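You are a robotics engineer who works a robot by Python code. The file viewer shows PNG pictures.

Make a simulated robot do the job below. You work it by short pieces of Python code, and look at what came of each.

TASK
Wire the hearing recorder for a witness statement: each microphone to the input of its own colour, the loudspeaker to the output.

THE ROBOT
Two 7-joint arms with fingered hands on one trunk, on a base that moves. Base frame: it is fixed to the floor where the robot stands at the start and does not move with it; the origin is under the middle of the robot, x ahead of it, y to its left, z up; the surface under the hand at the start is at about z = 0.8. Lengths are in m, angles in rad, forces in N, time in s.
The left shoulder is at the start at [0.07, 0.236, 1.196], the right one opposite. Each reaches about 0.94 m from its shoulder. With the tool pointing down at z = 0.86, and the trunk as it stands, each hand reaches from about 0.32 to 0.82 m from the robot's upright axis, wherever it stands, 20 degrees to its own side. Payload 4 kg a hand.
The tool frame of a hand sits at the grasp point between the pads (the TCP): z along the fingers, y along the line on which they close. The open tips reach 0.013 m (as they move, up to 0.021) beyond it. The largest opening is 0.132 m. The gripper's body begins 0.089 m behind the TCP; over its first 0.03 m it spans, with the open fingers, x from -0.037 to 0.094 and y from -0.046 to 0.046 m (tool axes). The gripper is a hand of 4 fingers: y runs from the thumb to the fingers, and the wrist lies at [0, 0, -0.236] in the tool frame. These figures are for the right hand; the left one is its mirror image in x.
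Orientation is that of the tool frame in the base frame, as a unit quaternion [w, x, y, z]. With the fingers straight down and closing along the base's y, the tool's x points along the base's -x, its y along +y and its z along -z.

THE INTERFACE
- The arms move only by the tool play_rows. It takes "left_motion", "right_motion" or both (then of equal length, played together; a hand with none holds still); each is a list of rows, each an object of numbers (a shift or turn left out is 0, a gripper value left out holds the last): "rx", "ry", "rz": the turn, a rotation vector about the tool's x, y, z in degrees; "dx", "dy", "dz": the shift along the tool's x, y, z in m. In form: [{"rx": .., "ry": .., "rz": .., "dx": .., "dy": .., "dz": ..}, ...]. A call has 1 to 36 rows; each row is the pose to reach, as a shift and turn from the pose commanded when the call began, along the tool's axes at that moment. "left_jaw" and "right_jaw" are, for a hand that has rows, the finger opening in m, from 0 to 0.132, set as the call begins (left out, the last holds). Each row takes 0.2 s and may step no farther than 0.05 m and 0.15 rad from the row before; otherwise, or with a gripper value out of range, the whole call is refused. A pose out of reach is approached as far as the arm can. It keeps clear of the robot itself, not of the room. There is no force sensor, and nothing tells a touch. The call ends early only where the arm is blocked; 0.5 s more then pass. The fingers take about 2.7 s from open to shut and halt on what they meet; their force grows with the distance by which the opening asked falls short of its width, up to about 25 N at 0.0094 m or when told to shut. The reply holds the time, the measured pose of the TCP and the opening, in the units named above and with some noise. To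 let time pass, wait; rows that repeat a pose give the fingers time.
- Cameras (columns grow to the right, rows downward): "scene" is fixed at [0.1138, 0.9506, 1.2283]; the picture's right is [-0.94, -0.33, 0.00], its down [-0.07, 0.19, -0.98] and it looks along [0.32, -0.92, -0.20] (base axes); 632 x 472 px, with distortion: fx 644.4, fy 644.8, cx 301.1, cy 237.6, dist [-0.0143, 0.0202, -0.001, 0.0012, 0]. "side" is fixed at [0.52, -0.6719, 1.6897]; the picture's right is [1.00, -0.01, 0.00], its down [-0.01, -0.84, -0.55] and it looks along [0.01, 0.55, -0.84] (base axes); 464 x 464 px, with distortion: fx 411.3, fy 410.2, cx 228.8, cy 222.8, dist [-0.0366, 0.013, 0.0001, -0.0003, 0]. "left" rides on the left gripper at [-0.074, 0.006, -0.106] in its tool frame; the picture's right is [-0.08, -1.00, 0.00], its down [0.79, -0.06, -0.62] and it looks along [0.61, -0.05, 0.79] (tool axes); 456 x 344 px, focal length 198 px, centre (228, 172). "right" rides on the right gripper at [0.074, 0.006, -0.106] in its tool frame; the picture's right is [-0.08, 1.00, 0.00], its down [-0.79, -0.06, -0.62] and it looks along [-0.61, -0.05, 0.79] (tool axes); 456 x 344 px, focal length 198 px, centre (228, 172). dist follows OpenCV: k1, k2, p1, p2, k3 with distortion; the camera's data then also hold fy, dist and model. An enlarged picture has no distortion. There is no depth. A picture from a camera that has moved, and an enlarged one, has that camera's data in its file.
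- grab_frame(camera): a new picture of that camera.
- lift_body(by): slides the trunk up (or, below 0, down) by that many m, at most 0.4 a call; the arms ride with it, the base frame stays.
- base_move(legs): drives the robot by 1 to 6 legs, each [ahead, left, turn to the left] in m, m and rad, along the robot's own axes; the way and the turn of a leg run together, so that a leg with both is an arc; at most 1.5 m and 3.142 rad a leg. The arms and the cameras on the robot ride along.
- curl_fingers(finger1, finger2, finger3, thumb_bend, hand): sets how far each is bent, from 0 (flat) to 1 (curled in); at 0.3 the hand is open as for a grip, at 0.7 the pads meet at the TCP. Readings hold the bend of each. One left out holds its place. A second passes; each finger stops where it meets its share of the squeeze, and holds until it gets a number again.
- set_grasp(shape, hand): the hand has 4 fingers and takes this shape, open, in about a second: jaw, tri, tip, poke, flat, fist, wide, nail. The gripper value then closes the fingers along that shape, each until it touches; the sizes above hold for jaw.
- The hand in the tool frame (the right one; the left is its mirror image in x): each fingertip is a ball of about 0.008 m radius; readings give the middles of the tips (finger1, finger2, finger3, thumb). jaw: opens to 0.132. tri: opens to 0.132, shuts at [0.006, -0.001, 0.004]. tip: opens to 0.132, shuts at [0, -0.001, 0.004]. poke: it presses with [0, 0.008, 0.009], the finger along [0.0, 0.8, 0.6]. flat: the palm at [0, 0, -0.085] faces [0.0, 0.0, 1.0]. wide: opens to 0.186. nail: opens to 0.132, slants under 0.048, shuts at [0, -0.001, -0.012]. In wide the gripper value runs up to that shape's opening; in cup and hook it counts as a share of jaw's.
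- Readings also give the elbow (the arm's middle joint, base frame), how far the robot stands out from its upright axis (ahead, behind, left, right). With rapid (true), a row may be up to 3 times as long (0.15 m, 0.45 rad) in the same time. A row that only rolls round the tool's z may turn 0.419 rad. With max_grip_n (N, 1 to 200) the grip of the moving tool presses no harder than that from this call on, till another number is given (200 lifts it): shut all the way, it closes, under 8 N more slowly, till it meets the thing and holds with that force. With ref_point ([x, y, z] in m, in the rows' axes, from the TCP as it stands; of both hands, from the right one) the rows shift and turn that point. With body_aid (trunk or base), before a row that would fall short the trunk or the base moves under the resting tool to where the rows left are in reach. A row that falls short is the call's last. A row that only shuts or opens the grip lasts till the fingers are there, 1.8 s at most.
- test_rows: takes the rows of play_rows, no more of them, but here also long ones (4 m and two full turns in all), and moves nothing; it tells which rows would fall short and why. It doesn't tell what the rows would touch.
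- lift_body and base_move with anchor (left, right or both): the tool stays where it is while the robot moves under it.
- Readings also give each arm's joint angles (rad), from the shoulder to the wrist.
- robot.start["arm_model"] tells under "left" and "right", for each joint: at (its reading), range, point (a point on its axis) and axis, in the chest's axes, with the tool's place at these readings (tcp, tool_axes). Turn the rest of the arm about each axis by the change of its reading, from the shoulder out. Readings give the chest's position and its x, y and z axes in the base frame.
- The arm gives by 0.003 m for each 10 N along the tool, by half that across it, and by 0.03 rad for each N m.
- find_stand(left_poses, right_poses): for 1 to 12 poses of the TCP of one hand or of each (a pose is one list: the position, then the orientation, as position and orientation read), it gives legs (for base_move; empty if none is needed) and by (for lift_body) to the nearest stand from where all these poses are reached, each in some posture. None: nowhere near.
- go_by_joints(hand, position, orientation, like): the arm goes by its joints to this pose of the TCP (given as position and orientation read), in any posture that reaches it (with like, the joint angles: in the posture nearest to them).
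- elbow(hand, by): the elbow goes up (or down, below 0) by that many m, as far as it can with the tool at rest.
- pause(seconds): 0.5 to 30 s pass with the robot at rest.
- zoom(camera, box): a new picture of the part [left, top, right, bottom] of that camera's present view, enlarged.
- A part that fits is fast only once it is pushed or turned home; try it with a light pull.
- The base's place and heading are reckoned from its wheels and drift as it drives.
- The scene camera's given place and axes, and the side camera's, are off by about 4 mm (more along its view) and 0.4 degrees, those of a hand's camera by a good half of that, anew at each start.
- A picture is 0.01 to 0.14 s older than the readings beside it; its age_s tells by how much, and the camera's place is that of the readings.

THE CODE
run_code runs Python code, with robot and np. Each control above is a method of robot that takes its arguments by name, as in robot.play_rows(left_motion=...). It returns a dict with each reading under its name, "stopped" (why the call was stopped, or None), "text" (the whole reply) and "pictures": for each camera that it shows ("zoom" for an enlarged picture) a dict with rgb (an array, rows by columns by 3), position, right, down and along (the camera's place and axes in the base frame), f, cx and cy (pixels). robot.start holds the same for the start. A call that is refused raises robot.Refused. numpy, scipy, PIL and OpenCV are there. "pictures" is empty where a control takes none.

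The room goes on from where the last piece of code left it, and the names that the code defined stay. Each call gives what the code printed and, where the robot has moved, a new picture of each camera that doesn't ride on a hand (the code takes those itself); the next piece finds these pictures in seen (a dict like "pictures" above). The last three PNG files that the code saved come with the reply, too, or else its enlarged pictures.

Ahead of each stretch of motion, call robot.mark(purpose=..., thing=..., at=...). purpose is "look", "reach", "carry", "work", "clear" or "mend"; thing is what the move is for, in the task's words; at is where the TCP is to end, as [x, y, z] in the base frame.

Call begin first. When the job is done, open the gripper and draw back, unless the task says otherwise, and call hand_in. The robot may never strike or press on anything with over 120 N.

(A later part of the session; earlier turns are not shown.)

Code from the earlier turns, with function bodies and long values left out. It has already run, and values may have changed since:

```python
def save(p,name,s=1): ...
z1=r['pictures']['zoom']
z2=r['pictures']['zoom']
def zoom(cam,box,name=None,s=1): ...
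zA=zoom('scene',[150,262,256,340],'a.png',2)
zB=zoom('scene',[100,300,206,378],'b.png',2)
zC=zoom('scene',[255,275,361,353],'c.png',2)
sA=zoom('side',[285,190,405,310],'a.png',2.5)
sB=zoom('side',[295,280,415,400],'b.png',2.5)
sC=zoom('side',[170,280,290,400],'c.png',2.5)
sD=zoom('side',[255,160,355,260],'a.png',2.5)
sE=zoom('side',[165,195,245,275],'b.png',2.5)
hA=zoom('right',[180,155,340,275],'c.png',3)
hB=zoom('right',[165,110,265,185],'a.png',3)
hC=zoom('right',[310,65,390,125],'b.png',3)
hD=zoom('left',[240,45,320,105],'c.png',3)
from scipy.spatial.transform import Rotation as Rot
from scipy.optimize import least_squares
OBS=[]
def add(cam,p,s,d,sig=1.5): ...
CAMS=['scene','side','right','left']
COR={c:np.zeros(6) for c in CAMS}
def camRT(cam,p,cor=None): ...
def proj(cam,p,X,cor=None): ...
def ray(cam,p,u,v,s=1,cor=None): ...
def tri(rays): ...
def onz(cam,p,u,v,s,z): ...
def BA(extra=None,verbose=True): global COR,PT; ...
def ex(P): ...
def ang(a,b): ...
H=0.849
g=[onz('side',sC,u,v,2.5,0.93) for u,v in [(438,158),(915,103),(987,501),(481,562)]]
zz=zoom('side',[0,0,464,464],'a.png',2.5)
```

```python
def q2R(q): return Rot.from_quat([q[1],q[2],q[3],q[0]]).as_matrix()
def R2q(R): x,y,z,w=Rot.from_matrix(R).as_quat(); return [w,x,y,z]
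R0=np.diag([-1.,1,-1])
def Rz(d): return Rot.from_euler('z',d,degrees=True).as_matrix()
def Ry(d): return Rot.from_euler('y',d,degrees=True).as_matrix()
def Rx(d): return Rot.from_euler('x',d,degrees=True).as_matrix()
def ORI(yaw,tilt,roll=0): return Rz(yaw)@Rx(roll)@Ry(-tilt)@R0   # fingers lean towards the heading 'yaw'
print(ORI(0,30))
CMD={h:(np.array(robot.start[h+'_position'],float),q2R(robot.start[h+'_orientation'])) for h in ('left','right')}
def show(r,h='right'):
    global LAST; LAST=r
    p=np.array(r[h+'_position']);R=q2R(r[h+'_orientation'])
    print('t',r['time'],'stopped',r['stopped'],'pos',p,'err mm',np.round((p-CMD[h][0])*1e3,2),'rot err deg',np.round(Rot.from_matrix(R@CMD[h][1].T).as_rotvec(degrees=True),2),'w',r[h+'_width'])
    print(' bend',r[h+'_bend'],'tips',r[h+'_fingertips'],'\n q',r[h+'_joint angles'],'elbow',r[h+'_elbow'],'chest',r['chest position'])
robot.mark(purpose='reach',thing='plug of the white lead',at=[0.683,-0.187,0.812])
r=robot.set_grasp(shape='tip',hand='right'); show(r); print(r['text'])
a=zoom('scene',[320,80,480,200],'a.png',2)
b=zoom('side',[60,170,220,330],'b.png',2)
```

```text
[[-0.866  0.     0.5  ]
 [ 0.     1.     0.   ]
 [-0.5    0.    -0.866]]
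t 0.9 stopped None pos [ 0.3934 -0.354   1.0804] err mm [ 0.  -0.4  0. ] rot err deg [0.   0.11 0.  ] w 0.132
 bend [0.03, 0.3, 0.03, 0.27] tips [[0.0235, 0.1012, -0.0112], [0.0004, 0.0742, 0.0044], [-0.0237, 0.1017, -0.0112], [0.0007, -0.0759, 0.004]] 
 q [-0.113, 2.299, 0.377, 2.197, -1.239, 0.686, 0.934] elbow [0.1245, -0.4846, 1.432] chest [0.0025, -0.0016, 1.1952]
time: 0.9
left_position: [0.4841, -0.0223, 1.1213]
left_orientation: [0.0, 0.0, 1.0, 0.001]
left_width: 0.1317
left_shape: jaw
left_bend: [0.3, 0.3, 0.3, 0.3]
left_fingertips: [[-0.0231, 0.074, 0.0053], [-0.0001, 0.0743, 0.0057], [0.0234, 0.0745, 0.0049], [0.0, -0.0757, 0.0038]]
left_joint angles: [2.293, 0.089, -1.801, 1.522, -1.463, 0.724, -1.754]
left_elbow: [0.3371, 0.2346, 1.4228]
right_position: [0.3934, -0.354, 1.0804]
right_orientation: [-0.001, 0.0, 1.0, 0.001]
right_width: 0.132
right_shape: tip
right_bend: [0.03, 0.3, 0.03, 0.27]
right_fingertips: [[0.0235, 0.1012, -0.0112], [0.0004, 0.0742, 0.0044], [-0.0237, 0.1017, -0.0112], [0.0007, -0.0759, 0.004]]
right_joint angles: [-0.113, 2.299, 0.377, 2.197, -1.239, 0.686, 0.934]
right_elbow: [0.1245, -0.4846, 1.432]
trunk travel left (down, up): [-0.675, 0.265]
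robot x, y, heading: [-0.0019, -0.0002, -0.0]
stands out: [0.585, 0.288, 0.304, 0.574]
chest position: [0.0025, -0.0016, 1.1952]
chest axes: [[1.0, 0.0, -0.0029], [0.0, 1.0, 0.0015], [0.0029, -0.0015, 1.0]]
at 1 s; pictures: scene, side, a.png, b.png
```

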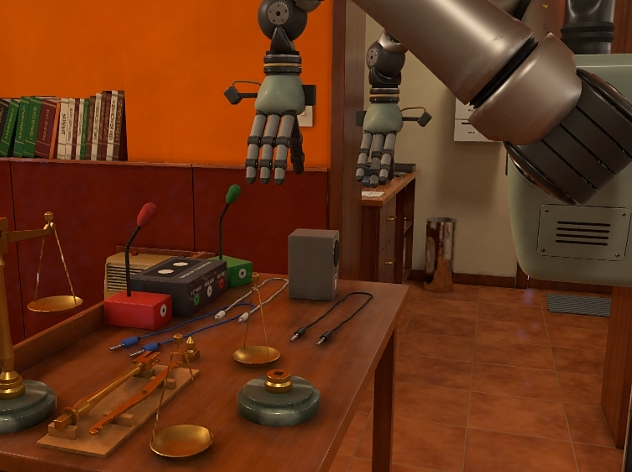

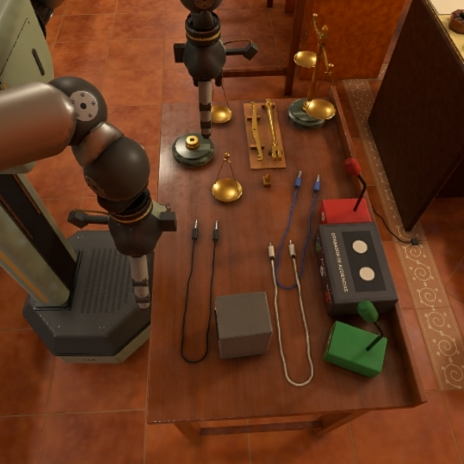

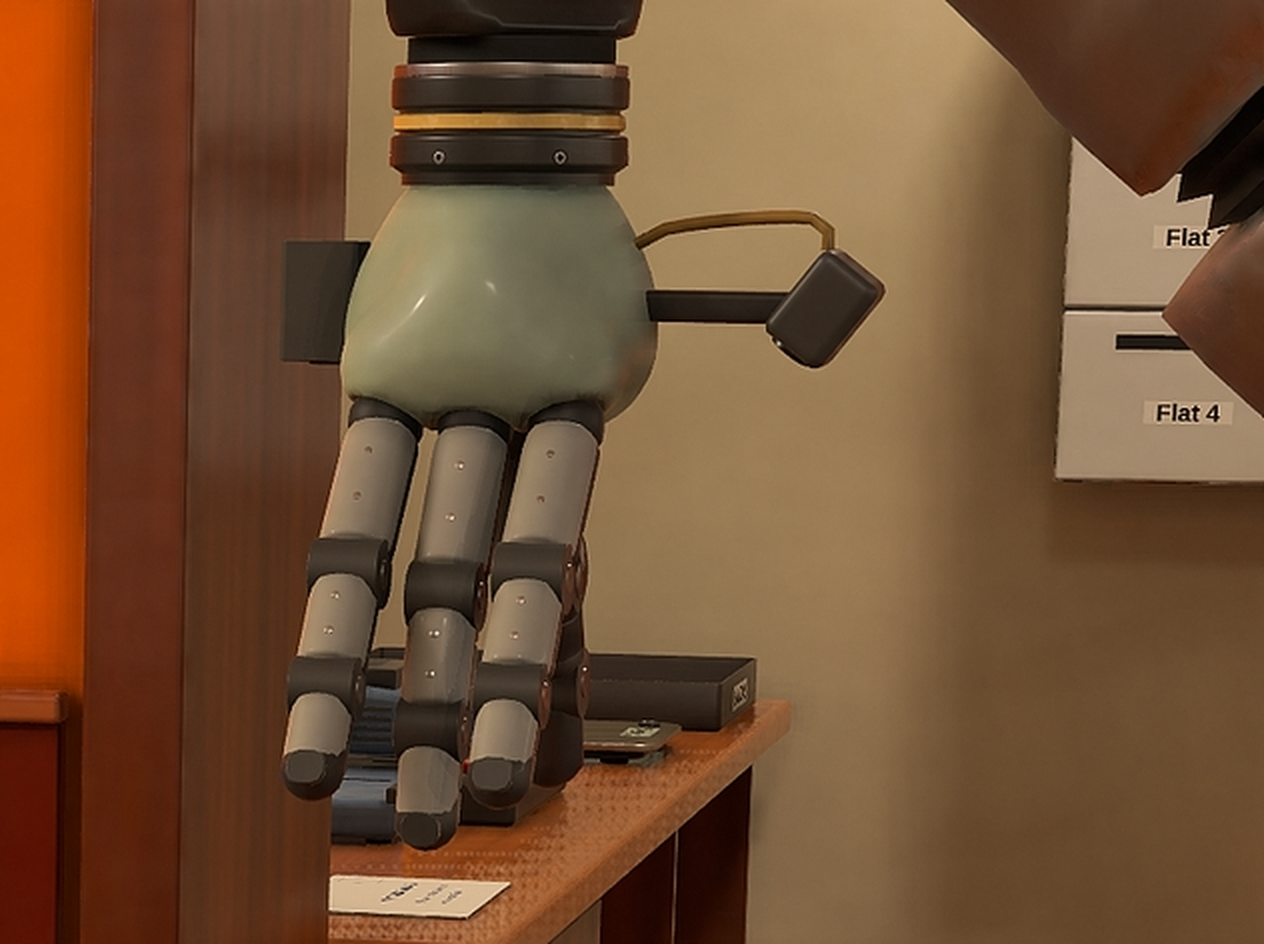

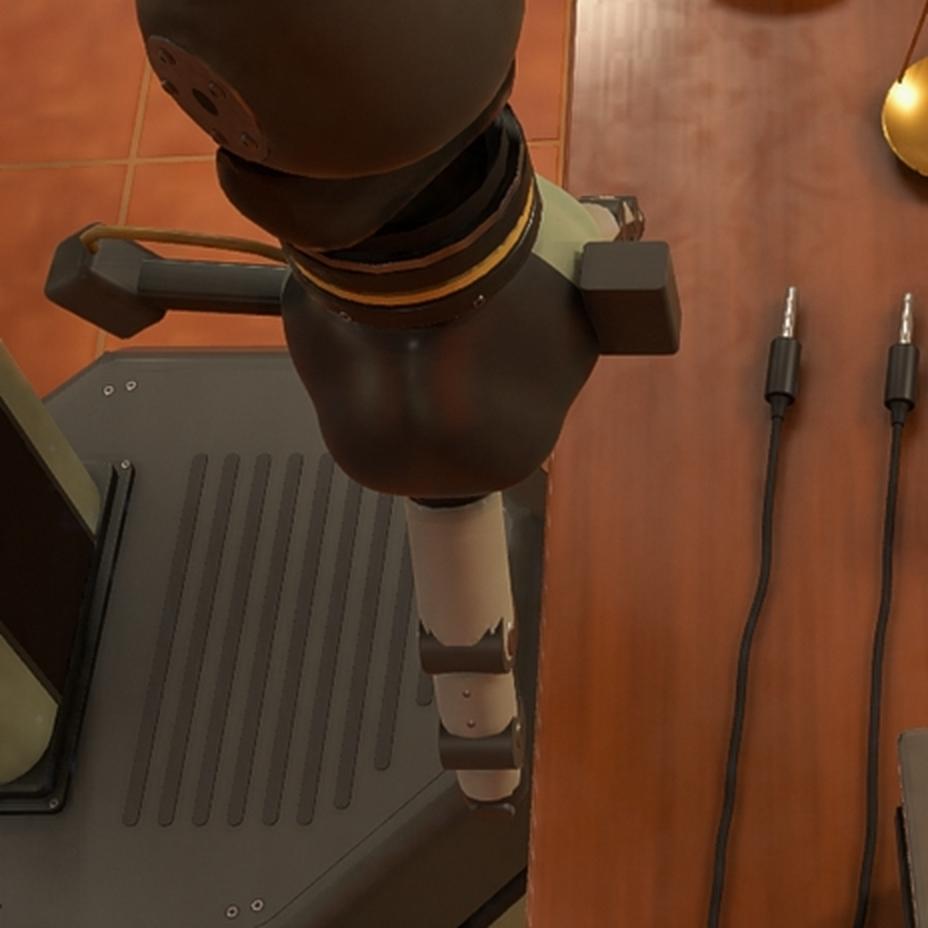

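```python
from scipy.spatial.transform import Slerp
from scipy.interpolate import PchipInterpolator
PIN=np.array([0,-0.0005,0.0045])   # pinch point in the tool frame
def seg(a,b,r,n=4): return [(np.array(a)+(np.array(b)-np.array(a))*t,r) for t in np.linspace(0,1,n)]
def handpts(w=0.02):
    S={}
    S['f2']=seg([0,w/2+.008,.0045],[0,w/2+.012,-.015],.0085,3)+seg([0,w/2+.012,-.015],[0,w/2+.035,-.04],.011,3)+seg([0,w/2+.035,-.04],[0,.025,-.085],.011)
    S['th']=seg([0,-w/2-.009,.004],[0,-w/2-.013,-.015],.0085,3)+seg([0,-w/2-.013,-.015],[0,-w/2-.035,-.04],.012,3)+seg([0,-w/2-.035,-.04],[0,-.025,-.085],.012)
    for n,x in (('f1',.0235),('f3',-.0235)):
        S[n]=seg([x,.1015,-.0112],[x,.093,-.028],.008,3)+seg([x,.093,-.028],[x,.07,-.05],.0105,3)+seg([x,.07,-.05],[x,.025,-.085],.011)
    S['palm']=[(np.array([x,y,z]),.025) for x in(-.015,.015) for y in(-.021,.021) for z in(-.11,-.125)]
    S['box']=[(np.array([-.05,y,z]),.011) for y in(-.005,.005) for z in(-.108,-.125)]
    S['cam']=[(np.array([.083,.006,-.116]),.02),(np.array([.075,.006,-.14]),.008)]
    S['wrist']=seg([0,0,-.15],[0,0,-.2],.032,3)+[(np.array([0,0,-.236]),.043)]
    return S
def boxd(c,yaw,half):
    R=Rz(yaw);c=np.array(c);half=np.array(half)
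    def f(X):
        d=np.abs((X-c)@R)-half
        return np.linalg.norm(np.maximum(d,0),axis=-1)+np.minimum(d.max(-1),0)
    return f
def capd(a,b,r):
    a=np.array(a);b=np.array(b)
    def f(X):
        t=np.clip((X-a)@(b-a)/((b-a)@(b-a)),0,1); return np.linalg.norm(X-a-t[:,None]*(b-a),axis=-1)-r
    return f
OB=dict(table=lambda X:X[:,2]-0.8,
 rec=boxd([.811,-.2505,.839],2.6,[.0695,.0995,.039]), rm=boxd([.819,-.099,.827],2.5,[.054,.036,.027]), gm=boxd([.7875,-.433,.827],-21.3,[.054,.036,.027]),
 spk=boxd([.5525,-.397,.873],6.4,[.0515,.043,.073]), rhead=capd([.788,-.102,1.032],[.802,-.101,1.008],.017), ghead=capd([.756,-.419,1.032],[.770,-.424,1.008],.017),
 rstalk=capd([.80,-.101,1.0],[.835,-.1,.95],.005), gstalk=capd([.77,-.424,1.0],[.80,-.438,.95],.005),
 pan=capd([.524,0,.81],[.524,0,.812],.046), hook=capd([.524,0,.82],[.524,0,.945],.018), finial=capd([.633,.031,.8],[.633,.031,.832],.015),
 board=boxd([.645,.22,.815],0,[.055,.14,.015]), lhand=capd([.484,-.10,1.125],[.484,.05,1.125],.035), lbody=capd([.484,-.023,1.2],[.484,-.023,1.4],.07), lcam=capd([.52,-.02,1.235],[.565,-.02,1.235],.025))
def clear(poses,w=0.02,thr=0.012,skip=()):
    S=handpts(w); res={}
    for i,(p,R) in enumerate(poses):
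        for n,L in S.items():
            X=np.array([p+R@c for c,_ in L]); rr=np.array([x for _,x in L])
            for o,f in OB.items():
                if o in skip: continue
                d=float((f(X)-rr).min())
                if d<thr and d<res.get((n,o),(9,))[0]: res[(n,o)]=(round(d,4),i)
    return res
def path(wps,h='right',v=0.035,w=0.125,nmin=2,start=None):
    """smooth path through waypoints [(p,R)], eased at both ends"""
    W=[start or CMD[h]]+[(np.array(p,float),R) for p,R in wps]
    L=[max(np.linalg.norm(b[0]-a[0])/v,Rot.from_matrix(a[1].T@b[1]).magnitude()/w,1e-3) for a,b in zip(W,W[1:])]
    s=np.r_[0,np.cumsum(L)]
    P=PchipInterpolator(s,np.array([a[0] for a in W])); Q=PchipInterpolator(s,np.array([Rot.from_matrix(W[0][1].T@a[1]).as_rotvec() for a in W]))
    n=max(nmin,int(np.ceil(s[-1]))+1)
    while True:
        k=np.minimum(np.minimum(np.arange(1,n+1),np.arange(n,0,-1))/2.0,1); t=np.cumsum(k)/k.sum()*s[-1]
        out=[(P(x),W[0][1]@Rot.from_rotvec(Q(x)).as_matrix()) for x in t]
        A=[W[0]]+out
        if all(np.linalg.norm(b[0]-a[0])<0.048 and Rot.from_matrix(a[1].T@b[1]).magnitude()<0.145 for a,b in zip(A,A[1:])): return out
        n+=1
def rows(poses,h='right'):
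    p0,Rr=CMD[h]; out=[]
    for p,R in poses:
        d=Rr.T@(p-p0); a=Rot.from_matrix(Rr.T@R).as_rotvec(degrees=True)
        out.append(dict(dx=float(d[0]),dy=float(d[1]),dz=float(d[2]),rx=float(a[0]),ry=float(a[1]),rz=float(a[2])))
    return out
def play(poses,jaw=None,h='right',**kw):
    a={h+'_motion':rows(poses,h)}
    if jaw is not None: a[h+'_jaw']=jaw
    r=robot.play_rows(**a,**kw); CMD[h]=(np.array(poses[-1][0]),poses[-1][1]); show(r,h); return r
def test(poses,h='right'): print(robot.test_rows(**{h+'_motion':rows(poses,h)})['text'][:900])
def U(yaw): return np.array([np.cos(np.radians(yaw)),np.sin(np.radians(yaw)),0])
def at(pt,R): return (np.array(pt)-R@PIN,R)
# white far plug
Rg=ORI(93.9,25); g=np.array([0.6819,-0.1682,0.8085])-0.017*U(93.9)
P1=path([((0.55,-0.27,1.04),ORI(50,14)),at(g+[0,-0.012,0.12],ORI(88,24)),at(g+[0,0,0.04],Rg)])
print(len(P1),clear(P1,0.05)); test(P1)
print(clear([at(g,Rg)],0.022))
Ri=ORI(2.6,25,25); print(Ri); print(clear([at(PT['rS']-0.017*U(2.6),Ri)],0.013,0.02)); test(P1+[at(g,Rg),at(PT['rS']-0.017*U(2.6),Ri)])
```

```text
17 {('th', 'rec'): (-0.0054, 16)}
right hand would fall short: row 13, 14, 15, 16, 17 (row 13: joint 1, 2 at its end (1 is at the shoulder); short by 0.012 m and 0.035 rad; another posture of the arm reaches the last pose; with body_aid the robot looks for a place from which the rows are in reach)
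right fingertips at the last pose, as now bent (base frame): [[0.583, -0.219, 0.854], [0.608, -0.19, 0.85], [0.58, -0.177, 0.874], [0.757, -0.18, 0.85]]
{('f2', 'table'): (-0.0, 0), ('th', 'table'): (0.0005, 0), ('th', 'rec'): (-0.0026, 0), ('f1', 'table'): (0.0048, 0)}
[[-0.9135 -0.0411  0.4048]
 [ 0.1373  0.9054  0.4018]
 [-0.383   0.4226 -0.8214]]
{('f2', 'rec'): (0.0083, 0), ('th', 'table'): (0.0181, 0), ('th', 'rec'): (0.0085, 0), ('f3', 'rec'): (0.0117, 0)}
right hand would fall short: row 13, 14, 15, 16, 17, 18, 19 (row 13: joint 1, 2 at its end (1 is at the shoulder); short by 0.012 m and 0.035 rad; another posture of the arm reaches the last pose; with body_aid the robot looks for a place from which the rows are in reach)
right fingertips at the last pose, as now bent (base frame): [[0.692, -0.164, 0.881], [0.721, -0.185, 0.865], [0.734, -0.171, 0.899], [0.727, -0.322, 0.803]]
at 1 s; pictures: scene, side
```

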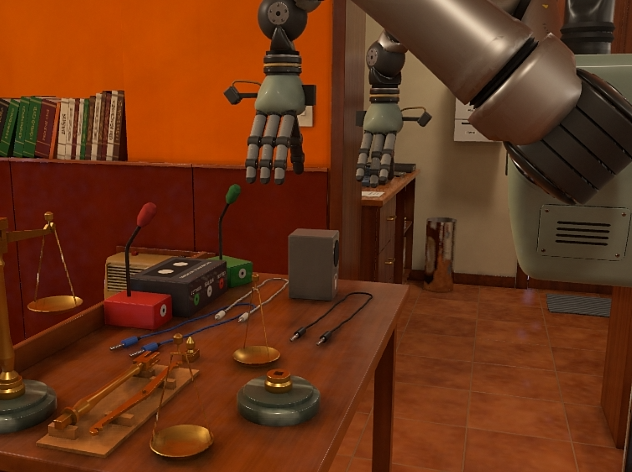

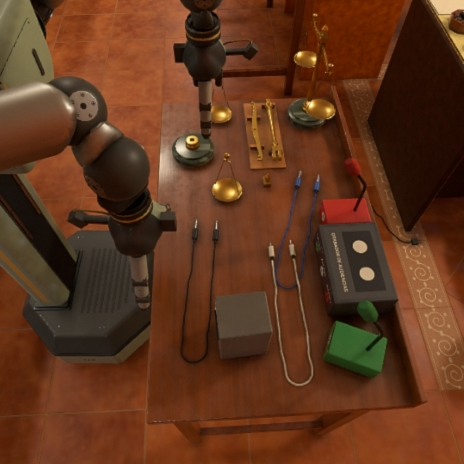

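```python
AM=robot.start['arm_model']
def chest(r=None):
    r=r or LAST; return np.array(r['chest position']),np.array(r['chest axes']).T
def FK(q,h='right',ch=None):
    m=AM[h]; R=np.eye(3); t=np.zeros(3); pts=[]
    for i in range(7):
        a=np.array(m['axis'][i]);a/=np.linalg.norm(a);p=np.array(m['point'][i])
        pts.append(R@p+t)
        Ri=Rot.from_rotvec(a*(q[i]-m['at'][i])).as_matrix()
        t=t+R@(p-Ri@p); R=R@Ri
    c,C=ch or chest()
    return c+C@(R@np.array(m['tcp'])+t), C@R@np.array(m['tool_axes']).T, c+np.array(pts)@C.T
print(FK(LAST['right_joint angles']))
RNG=np.array(AM['right']['range'])
def IK(p,R,q0,h='right',wm=0.01,ch=None):
    RNG=np.array(AM[h]['range']);mid=RNG.mean(1);hw=(RNG[:,1]-RNG[:,0])/2
    def f(q):
        a,B,_=FK(q,h,ch); return np.r_[(a-p)*10,Rot.from_matrix(B@R.T).as_rotvec()*3,wm*((q-mid)/hw)**3]
    s=least_squares(f,np.clip(q0,RNG[:,0]+1e-3,RNG[:,1]-1e-3),bounds=(RNG[:,0],RNG[:,1]))
    return s.x,np.linalg.norm(s.fun[:6]),np.min(np.minimum(s.x-RNG[:,0],RNG[:,1]-s.x))
T=dict(wF=at(g,Rg),rS=at(PT['rS']-0.017*U(2.6),ORI(2.6,25,25)),wN=at([.631,-.19,.8085],ORI(91,30)),sp=at(PT['sp']-0.017*U(6.4),ORI(6.4,30,0)),
 bF=at([.767,.01,.8085],ORI(74,10)),rR=at(PT['rR']-0.017*U(2.6),ORI(2.6,10,25)),bN=at([.717,.025,.8085],ORI(74,25)),mR=at(PT['mR']-0.017*U(2.5),ORI(2.5,25,10)),
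 kF=at([.495,-.14,.8085],ORI(86,25)),mG=at(PT['mG']-0.017*U(-21.3),ORI(-21.3,25,25)),kN=at([.443,-.137,.8085],ORI(86,25)),rG=at(PT['rG']-0.017*U(2.6),ORI(2.6,25,10)))
rng=np.random.default_rng(0)
for n in ('wF','rS'):
    sol=[]
    for k in range(25):
        q,e,m=IK(*T[n],rng.uniform(RNG[:,0],RNG[:,1]))
        if e<2e-3 and not any(np.abs(q-s).max()<0.2 for s in sol): sol.append(q); print(n,q.round(2),round(m,2),FK(q)[2][3])
```

```text
(array([ 0.3893, -0.3531,  1.0829]), array([[-1.    ,  0.002 ,  0.0011],
       [ 0.002 ,  1.    , -0.0003],
       [-0.0011, -0.0003, -1.    ]]), array([[ 0.0691, -0.1621,  1.1955],
       [ 0.0691, -0.2354,  1.1955],
       [ 0.0768, -0.3132,  1.2643],
       [ 0.1251, -0.4869,  1.4305],
       [ 0.349 , -0.3233,  1.38  ],
       [ 0.389 , -0.3529,  1.3192],
       [ 0.3891, -0.3529,  1.2642]]))
wF [ 1.56  0.38 -2.02  0.79 -1.02  0.7  -1.07] 0.45 [ 0.4017 -0.3393  1.1792]
wF [ 1.12  0.12  0.5   0.32 -1.43 -1.56 -2.08] 0.03 [ 0.3898 -0.2914  1.0703]
wF [ 1.01 -0.07  0.82  0.66 -1.2  -1.91 -2.39] 0.1 [ 0.3751 -0.2341  1.0281]
wF [1.58 0.04 2.54 0.54 1.32 0.49 0.89] 0.02 [ 0.4156 -0.2674  1.1719]
wF [ 0.91 -0.08  0.14  0.85  0.9  -1.92  2.17] 0.08 [ 0.3624 -0.2128  1.0081]
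rS [ 1.34  0.8  -1.49  1.23 -0.87  0.1   0.46] 0.59 [ 0.3274 -0.4624  1.1372]
rS [ 1.74 -0.13  2.3   1.15  1.14 -0.16  2.13] 0.27 [ 0.4153 -0.2151  1.2328]
at 1 s; pictures: none, as the robot has not moved
```

```python
qq=np.array([1.5,.5,-1.8,.9,-1,.6,-1])
for n,(p,R) in T.items():
    q,e,m=IK(p,R,qq); print(n,q.round(2),round(e,4),round(m,2),FK(q)[2][3],clear([(p,R)],0.014,0.012,skip=('table',)))
q0=np.array(LAST['right_joint angles'])
for goal in [((0.56,-0.29,1.05),ORI(55,16)),((0.62,-0.25,1.03),ORI(75,20))]:
    q,e,m=IK(np.array(goal[0]),goal[1],[1.8,.6,-1.9,1.4,-1,.6,-.5]); print('goal',q.round(2),e,m)
    ps=[FK(q0+(q-q0)*t) for t in np.linspace(0,1,11)]
    for a,B,pts in ps: print(a,B[:,2],pts[3])
    print(clear([(a,B) for a,B,_ in ps],0.13,0.04))
```

```text
wF [ 1.56  0.38 -2.02  0.79 -1.02  0.7  -1.07] 0.0 0.45 [ 0.4017 -0.3393  1.1792] {('th', 'rec'): (0.0014, 0)}
rS [ 1.34  0.8  -1.49  1.23 -0.87  0.1   0.46] 0.0 0.59 [ 0.3274 -0.4624  1.1372] {('f2', 'rec'): (0.0083, 0), ('th', 'rec'): (0.0085, 0), ('f3', 'rec'): (0.0117, 0)}
wN [ 1.51  0.66 -1.83  1.18 -0.99  0.51 -0.96] 0.0 0.48 [ 0.3615 -0.4239  1.1706] {}
sp [ 0.48  1.55 -0.78  2.16 -0.83 -0.39  0.32] 0.0 0.35 [ 0.1026 -0.5822  1.1796] {('f2', 'spk'): (0.0078, 0), ('th', 'spk'): (0.008, 0)}
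bF [ 1.53 -0.26 -2.57  0.33 -0.69  0.9  -0.15] 0.3318 0.0 [ 0.3993 -0.1305  1.155 ] {('f1', 'finial'): (0.0108, 0)}
rR [ 1.57  0.5  -2.07  0.6  -0.95  0.79  0.34] 0.0001 0.5 [ 0.3871 -0.3778  1.1801] {('f2', 'rec'): (0.0081, 0), ('th', 'rec'): (0.008, 0), ('f3', 'rec'): (0.0074, 0), ('cam', 'spk'): (0.0066, 0), ('wrist', 'ghead'): (0.0072, 0)}
bN [ 1.5   0.02 -1.88  0.65 -0.93  0.44 -0.5 ] 0.0001 0.42 [ 0.4154 -0.2126  1.1602] {('f1', 'finial'): (-0.0047, 0), ('f3', 'finial'): (0.0061, 0), ('f3', 'board'): (0.0051, 0)}
mR [ 1.46  0.38 -1.63  1.13 -0.99 -0.2   0.68] 0.0 0.48 [ 0.4009 -0.3357  1.1571] {('f2', 'rm'): (0.0086, 0), ('th', 'rec'): (-0.0052, 0), ('th', 'rm'): (0.0088, 0)}
kF [ 1.45  0.89 -1.71  1.88 -0.99  0.07 -0.54] 0.0 0.48 [ 0.3087 -0.4865  1.1606] {}
mG [ 1.25  1.   -1.36  1.24 -0.85 -0.04  0.64] 0.0 0.62 [ 0.2748 -0.51    1.1328] {('f2', 'gm'): (0.0086, 0), ('th', 'gm'): (0.0088, 0), ('f1', 'rec'): (0.0082, 0), ('f3', 'rec'): (0.0116, 0), ('palm', 'spk'): (0.002, 0), ('cam', 'spk'): (-0.0285, 0), ('wrist', 'spk'): (0.0018, 0)}
kN [ 1.39  0.98 -1.68  2.07 -1.   -0.02 -0.47] 0.0 0.45 [ 0.2858 -0.5054  1.1532] {}
rG [ 1.46  0.62 -1.63  1.32 -0.97 -0.19  0.63] 0.0 0.49 [ 0.3671 -0.413   1.1596] {('f2', 'rec'): (0.0083, 0), ('th', 'rec'): (0.0085, 0)}
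goal [ 2.3   0.92 -2.13  1.75 -1.25  0.47 -0.12] 3.230208978813007e-05 0.21754283991087275
[ 0.3893 -0.3531  1.0829] [ 0.0011 -0.0003 -1.    ] [ 0.1251 -0.4869  1.4305]
[ 0.3895 -0.3965  1.0864] [ 0.097   0.1247 -0.9875] [ 0.0748 -0.5217  1.3945]
[ 0.3915 -0.4194  1.0738] [ 0.1782  0.2585 -0.9495] [ 0.0445 -0.5495  1.3451]
[ 0.4017 -0.4199  1.0523] [ 0.2314  0.389  -0.8917] [ 0.0376 -0.5693  1.2913]
[ 0.4212 -0.3997  1.0303] [ 0.2471  0.503  -0.8282] [ 0.0535 -0.5806  1.2429]
[ 0.4463 -0.3646  1.0141] [ 0.225   0.5868 -0.7778] [ 0.0877 -0.5834  1.2085]
[ 0.4718 -0.323   1.0059] [ 0.1766  0.6275 -0.7583] [ 0.1331 -0.5783  1.194 ]
[ 0.4949 -0.2856  1.0047] [ 0.1235  0.6147 -0.779 ] [ 0.1805 -0.5658  1.2021]
[ 0.5158 -0.2626  1.0094] [ 0.0912  0.5425 -0.8351] [ 0.2211 -0.5472  1.2319]
[ 0.5372 -0.2625  1.0223] [ 0.1007  0.4106 -0.9063] [ 0.2471 -0.5234  1.2792]
[ 0.56 -0.29  1.05] [ 0.1581  0.2258 -0.9613] [ 0.2529 -0.4957  1.3374]
{('th', 'spk'): (0.0081, 6)}
goal [ 2.13  0.74 -2.11  1.45 -1.16  0.62 -0.53] 2.7952423163290364e-05 0.30975928358518057
[ 0.3893 -0.3531  1.0829] [ 0.0011 -0.0003 -1.    ] [ 0.1251 -0.4869  1.4305]
[ 0.396  -0.3948  1.0852] [ 0.0965  0.1633 -0.9819] [ 0.0787 -0.5253  1.3891]
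[ 0.4042 -0.4178  1.0706] [ 0.1796  0.3266 -0.928 ] [ 0.0534 -0.5547  1.3349]
[ 0.4203 -0.4182  1.0459] [ 0.2312  0.4767 -0.8482] [ 0.0523 -0.5741  1.2772]
[ 0.4454 -0.3961  1.0198] [ 0.239   0.6017 -0.7621] [ 0.0747 -0.5828  1.226 ]
[ 0.4757 -0.3564  0.9992] [ 0.2031  0.6909 -0.6939] [ 0.1159 -0.581   1.1901]
[ 0.5059 -0.3083  0.9869] [ 0.1366  0.7344 -0.6649] [ 0.168  -0.5693  1.1755]
[ 0.5331 -0.2631  0.9823] [ 0.0641  0.7238 -0.6871] [ 0.2219 -0.5487  1.1848]
[ 0.5587 -0.2328  0.9846] [ 0.0159  0.6531 -0.7571] [ 0.2685 -0.5208  1.2167]
[ 0.5869 -0.2269  0.9973] [ 0.0193  0.5207 -0.8536] [ 0.3    -0.4869  1.2669]
[ 0.62 -0.25  1.03] [ 0.0885  0.3304 -0.9397] [ 0.3109 -0.4485  1.3287]
{('th', 'spk'): (-0.0086, 6)}
at 1 s; pictures: none, as the robot has not moved
```

```python
goal=(np.array((0.56,-0.29,1.09)),ORI(55,14))
q,e,m=IK(goal[0],goal[1],[1.8,.6,-1.9,1.4,-1,.6,-.5]); print(q,e,m)
# prefer a lower elbow, like the later poses
def IK2(p,R,qref,h='right',ch=None,w=0.02):
    RNG=np.array(AM[h]['range'])
    def f(q):
        a,B,_=FK(q,h,ch); return np.r_[(a-p)*10,Rot.from_matrix(B@R.T).as_rotvec()*3,w*(q-qref)]
    s=least_squares(f,np.clip(qref,RNG[:,0]+.06,RNG[:,1]-.06),bounds=(RNG[:,0]+.05,RNG[:,1]-.05)); return s.x,np.linalg.norm(s.fun[:6])
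q,e=IK2(goal[0],goal[1],np.array([1.8,1.0,-1.7,1.7,-1.2,.6,-.2])); print(q,e)
q0=np.array(LAST['right_joint angles'])
ps=[FK(q0+(q-q0)*t) for t in np.linspace(0,1,11)]
print(np.array([a for a,_,_ in ps])); print(clear([(a,B) for a,B,_ in ps],0.13,0.05))
Rg=ORI(93.9,18)
robot.mark(purpose='reach',thing='plug of the white lead',at=[0.683,-0.187,0.812])
r=robot.go_by_joints(hand='right',position=goal[0].tolist(),orientation=R2q(goal[1]),like=q.tolist()); CMD['right']=goal; show(r)
P1=path([at(g+[-0.03,-0.02,0.17],ORI(80,17)),at(g+[0,0,0.085],Rg)],v=0.025)
print(len(P1),clear(P1,0.06)); test(P1+[at(g,Rg),at(PT['rS']-0.017*U(2.6),ORI(2.6,18,25))])
```

```text
[ 2.4184  0.8319 -2.2126  1.6929 -1.2725  0.5807 -0.1264] 3.7321227339681576e-05 0.19361202935534072
[ 2.2855  0.8755 -2.0026  1.6639 -1.4161  0.5027 -0.1732] 0.0001580290139107928
[[ 0.3893 -0.3531  1.0829]
 [ 0.3903 -0.3976  1.0897]
 [ 0.3922 -0.4223  1.0799]
 [ 0.4022 -0.4248  1.0605]
 [ 0.4217 -0.4067  1.0405]
 [ 0.4471 -0.3733  1.0265]
 [ 0.4735 -0.3331  1.0213]
 [ 0.4974 -0.296   1.0243]
 [ 0.5188 -0.2719  1.0347]
 [ 0.5396 -0.2685  1.0546]
 [ 0.56   -0.29    1.09  ]]
{('th', 'spk'): (0.0234, 6)}
t 7.5 stopped None pos [ 0.5606 -0.2901  1.0892] err mm [ 0.6 -0.1 -0.8] rot err deg [ 0.06  0.31 -0.03] w 0.1319
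 bend [0.02, 0.3, 0.02, 0.3] tips [[0.0231, 0.1018, -0.0115], [0.0004, 0.0742, 0.0044], [-0.0234, 0.1019, -0.0123], [0.0007, -0.0759, 0.004]] 
 q [2.396, 0.846, -2.159, 1.698, -1.314, 0.567, -0.129] elbow [0.2537, -0.4806, 1.3657] chest [0.005, -0.0018, 1.1941]
12 {}
every row is in reach
right fingertips at the last pose, as now bent (base frame): [[0.694, -0.166, 0.884], [0.722, -0.186, 0.864], [0.738, -0.17, 0.896], [0.728, -0.322, 0.801]]
at 8 s; pictures: scene, side
```

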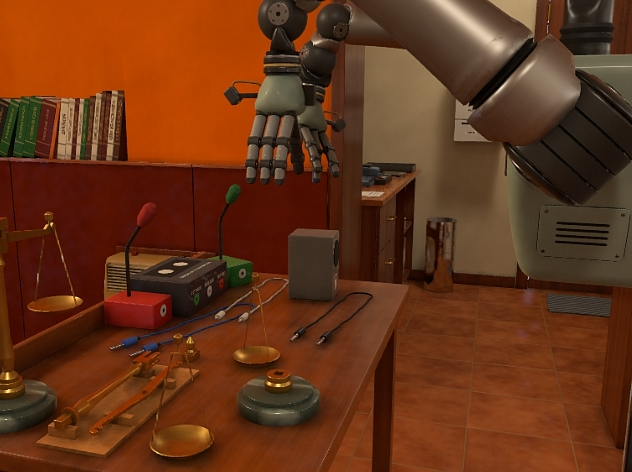

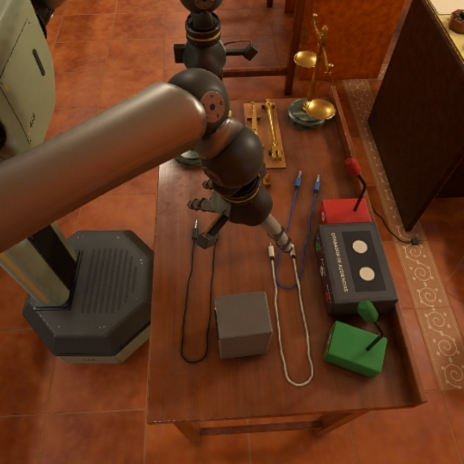

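```python
def zoom_at(cam,X,half,name=None,s=2,base=None):
    """enlarge round the 3D point X; half = half width in pixels of the plain picture"""
    b=base or robot.grab_frame(camera=cam)['pictures'][cam]
    u,v=proj(cam,b,X); H,W=b['rgb'].shape[:2]; hh=half*H/W
    u=np.clip(u,half,W-half); v=np.clip(v,hh,H-hh)
    p=zoom(cam,[int(round(u-half)),int(round(v-hh)),int(round(u+half)),int(round(v+hh))],name,s); return p
h1=zoom_at('right',[0.72,-0.2,0.82],90,'a.png',3)
r=play(P1,jaw=0.024)
h2=robot.grab_frame(camera='right')['pictures']['right']; save(h2,'b.png',3)
c=zoom_at('scene',CMD['right'][0]+[0,0,0.02],70,'c.png',2)
```

```text
t 11.0 stopped None pos [ 0.6834 -0.1875  0.8964] err mm [ 0.75 -0.92 -1.38] rot err deg [ 0.24 -0.12  0.02] w 0.0246
 bend [0.01, 0.63, 0.01, 0.63] tips [[0.0236, 0.1025, -0.0133], [-0.0003, 0.0199, 0.0053], [-0.0227, 0.1025, -0.0134], [-0.0004, -0.022, 0.0038]] 
 q [1.852, 0.391, -2.241, 1.058, -0.948, 0.738, -0.822] elbow [0.3931, -0.3458, 1.2669] chest [0.0059, -0.0008, 1.1952]
at 11 s; pictures: scene, side, a.png, b.png, c.png
```

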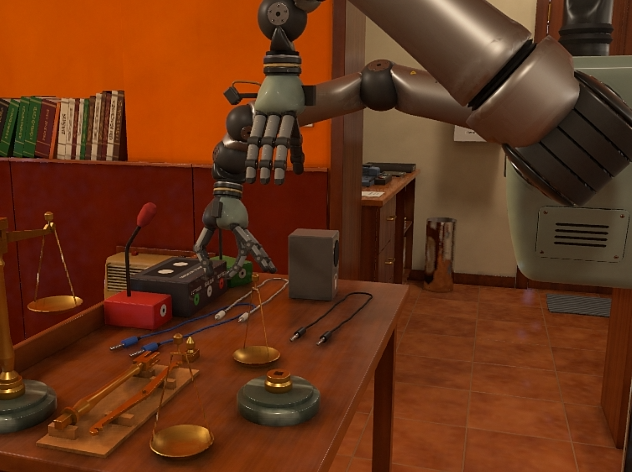

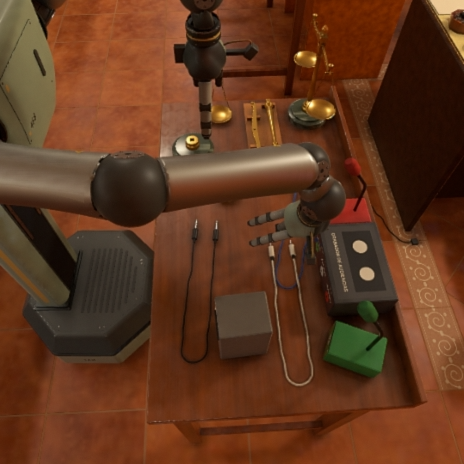

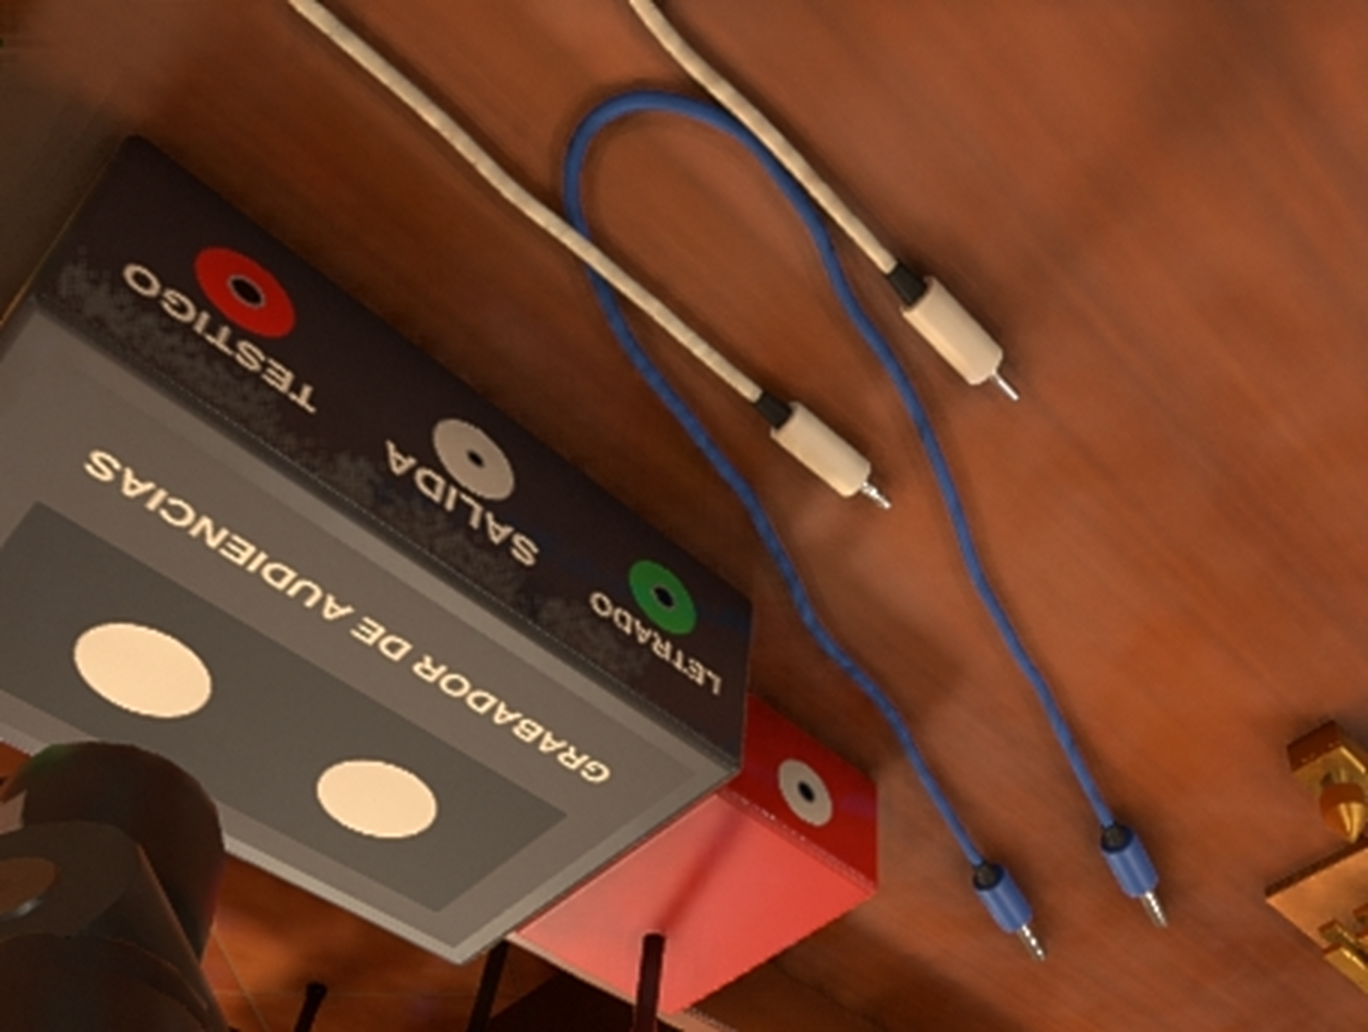

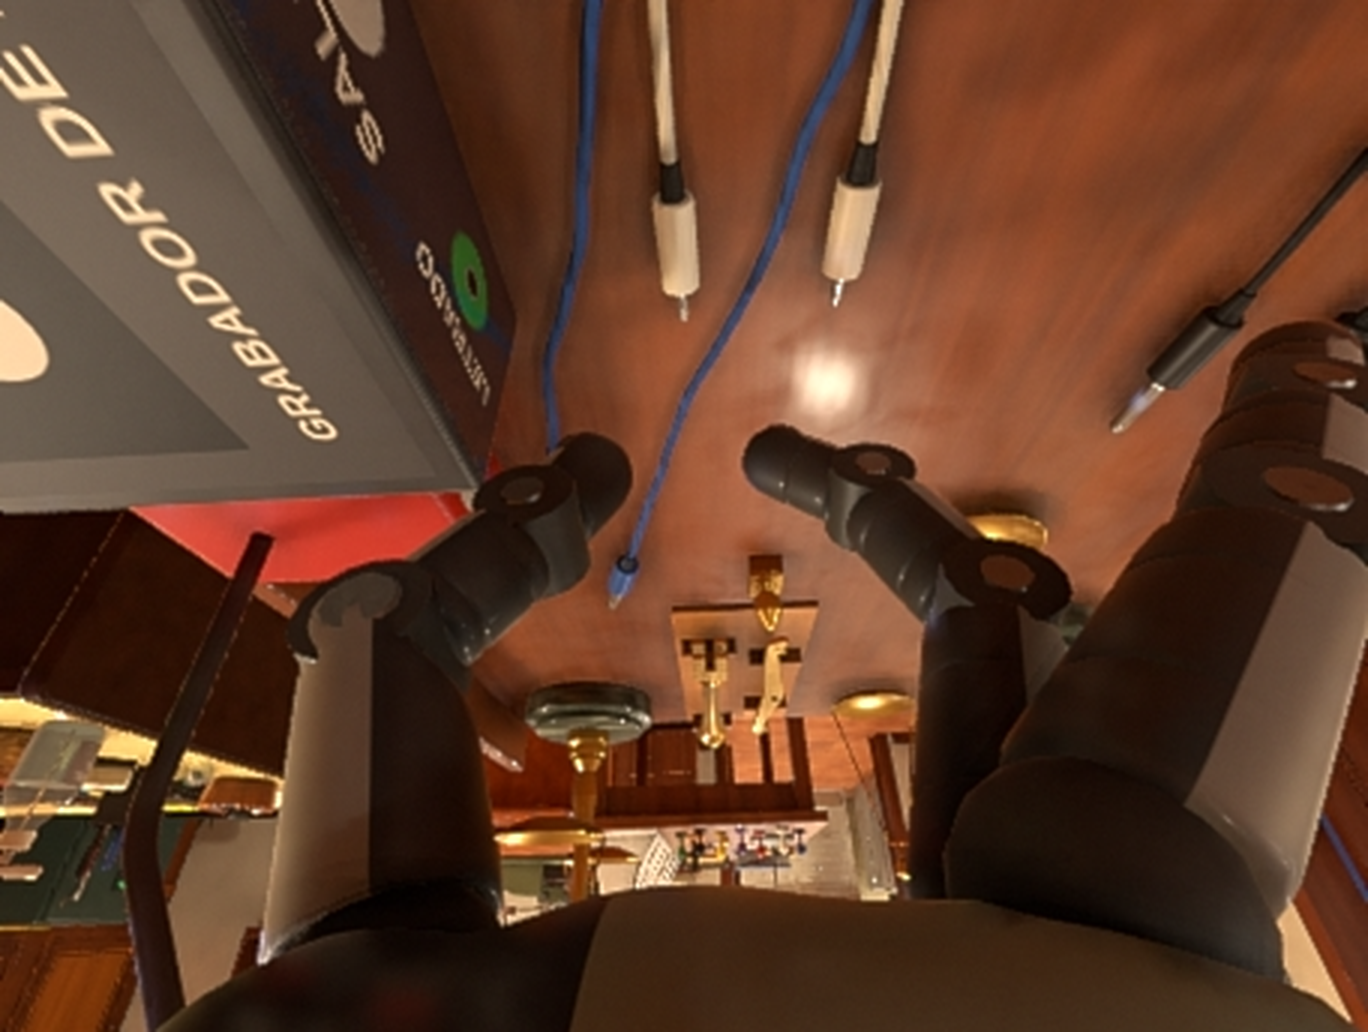

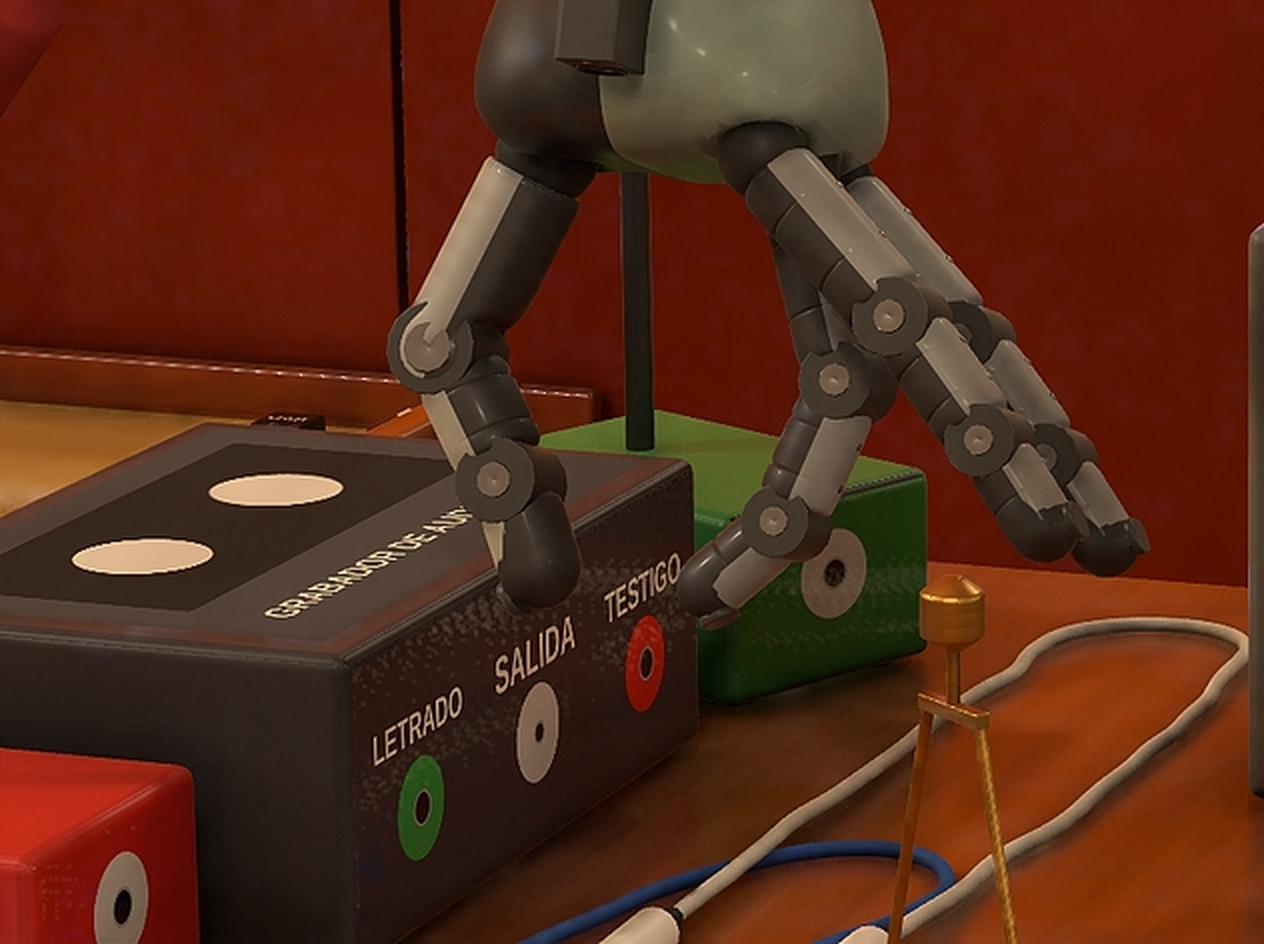

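```python
def pose(r=None,h='right'):
    r=r or LAST; return np.array(r[h+'_position']),q2R(r[h+'_orientation'])
def onplane(cam,p,u,v,s,P0,n):
    t,d=ray(cam,p,u,v,s); return t+d*((P0-t)@n)/(d@n)
p,R=pose()
for nm,(u,v),xo in [('th knuckle',(424,350),-.012),('th knuckle edge',(388,345),-.011),('th dip',(491,480),-.011),('th ball',(540,568),0),('f2 ball',(712,583),0),('f2 nail',(705,627),-.004),('f2 pip',(831,379),-.011),('f2 dip',(772,521),-.01),('f3 pip',(888,315),-.035),('f3 ball',(1038,530),-.0235)]:
    X=onplane('scene',c,u,v,2,p+R[:,0]*xo,R[:,0]); print(nm,R.T@(X-p),X)
add('right',h1,3,dict(rR=(245,291),rS=(474,458),rG=(664,596),mR=(806,791),reel1=(377,798),reel2=(143,669),wNt=(1016,399),wFt=(888,506),bFt=(1042,958),bNt=(1162,923)),0.7)
h3=zoom('right',[170,30,320,143],'a.png',3)
d=zoom_at('scene',p,53,'b.png',2)
h4=zoom('right',[165,110,305,215],'c.png',3)
```

```text
th knuckle [-0.012  -0.0503 -0.0432] [ 0.7336 -0.1862  0.9413]
th knuckle edge [-0.011  -0.0596 -0.0438] [ 0.743  -0.1867  0.9416]
th dip [-0.011  -0.0313 -0.0151] [ 0.7142 -0.1797  0.9143]
th ball [ 0.     -0.022   0.0032] [ 0.7053 -0.185   0.8934]
f2 ball [0.     0.0195 0.0035] [ 0.6639 -0.1877  0.893 ]
f2 nail [-0.004   0.0204  0.0135] [ 0.6625 -0.1809  0.8847]
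f2 pip [-0.011   0.0468 -0.0431] [ 0.6368 -0.1937  0.9406]
f2 dip [-0.01    0.036  -0.0108] [ 0.6471 -0.1839  0.9097]
f3 pip [-0.035   0.0672 -0.0559] [ 0.6151 -0.1764  0.9603]
f3 ball [-0.0235  0.102  -0.0125] [ 0.5803 -0.1761  0.9154]
at 11 s; pictures: a.png, b.png, c.png
```

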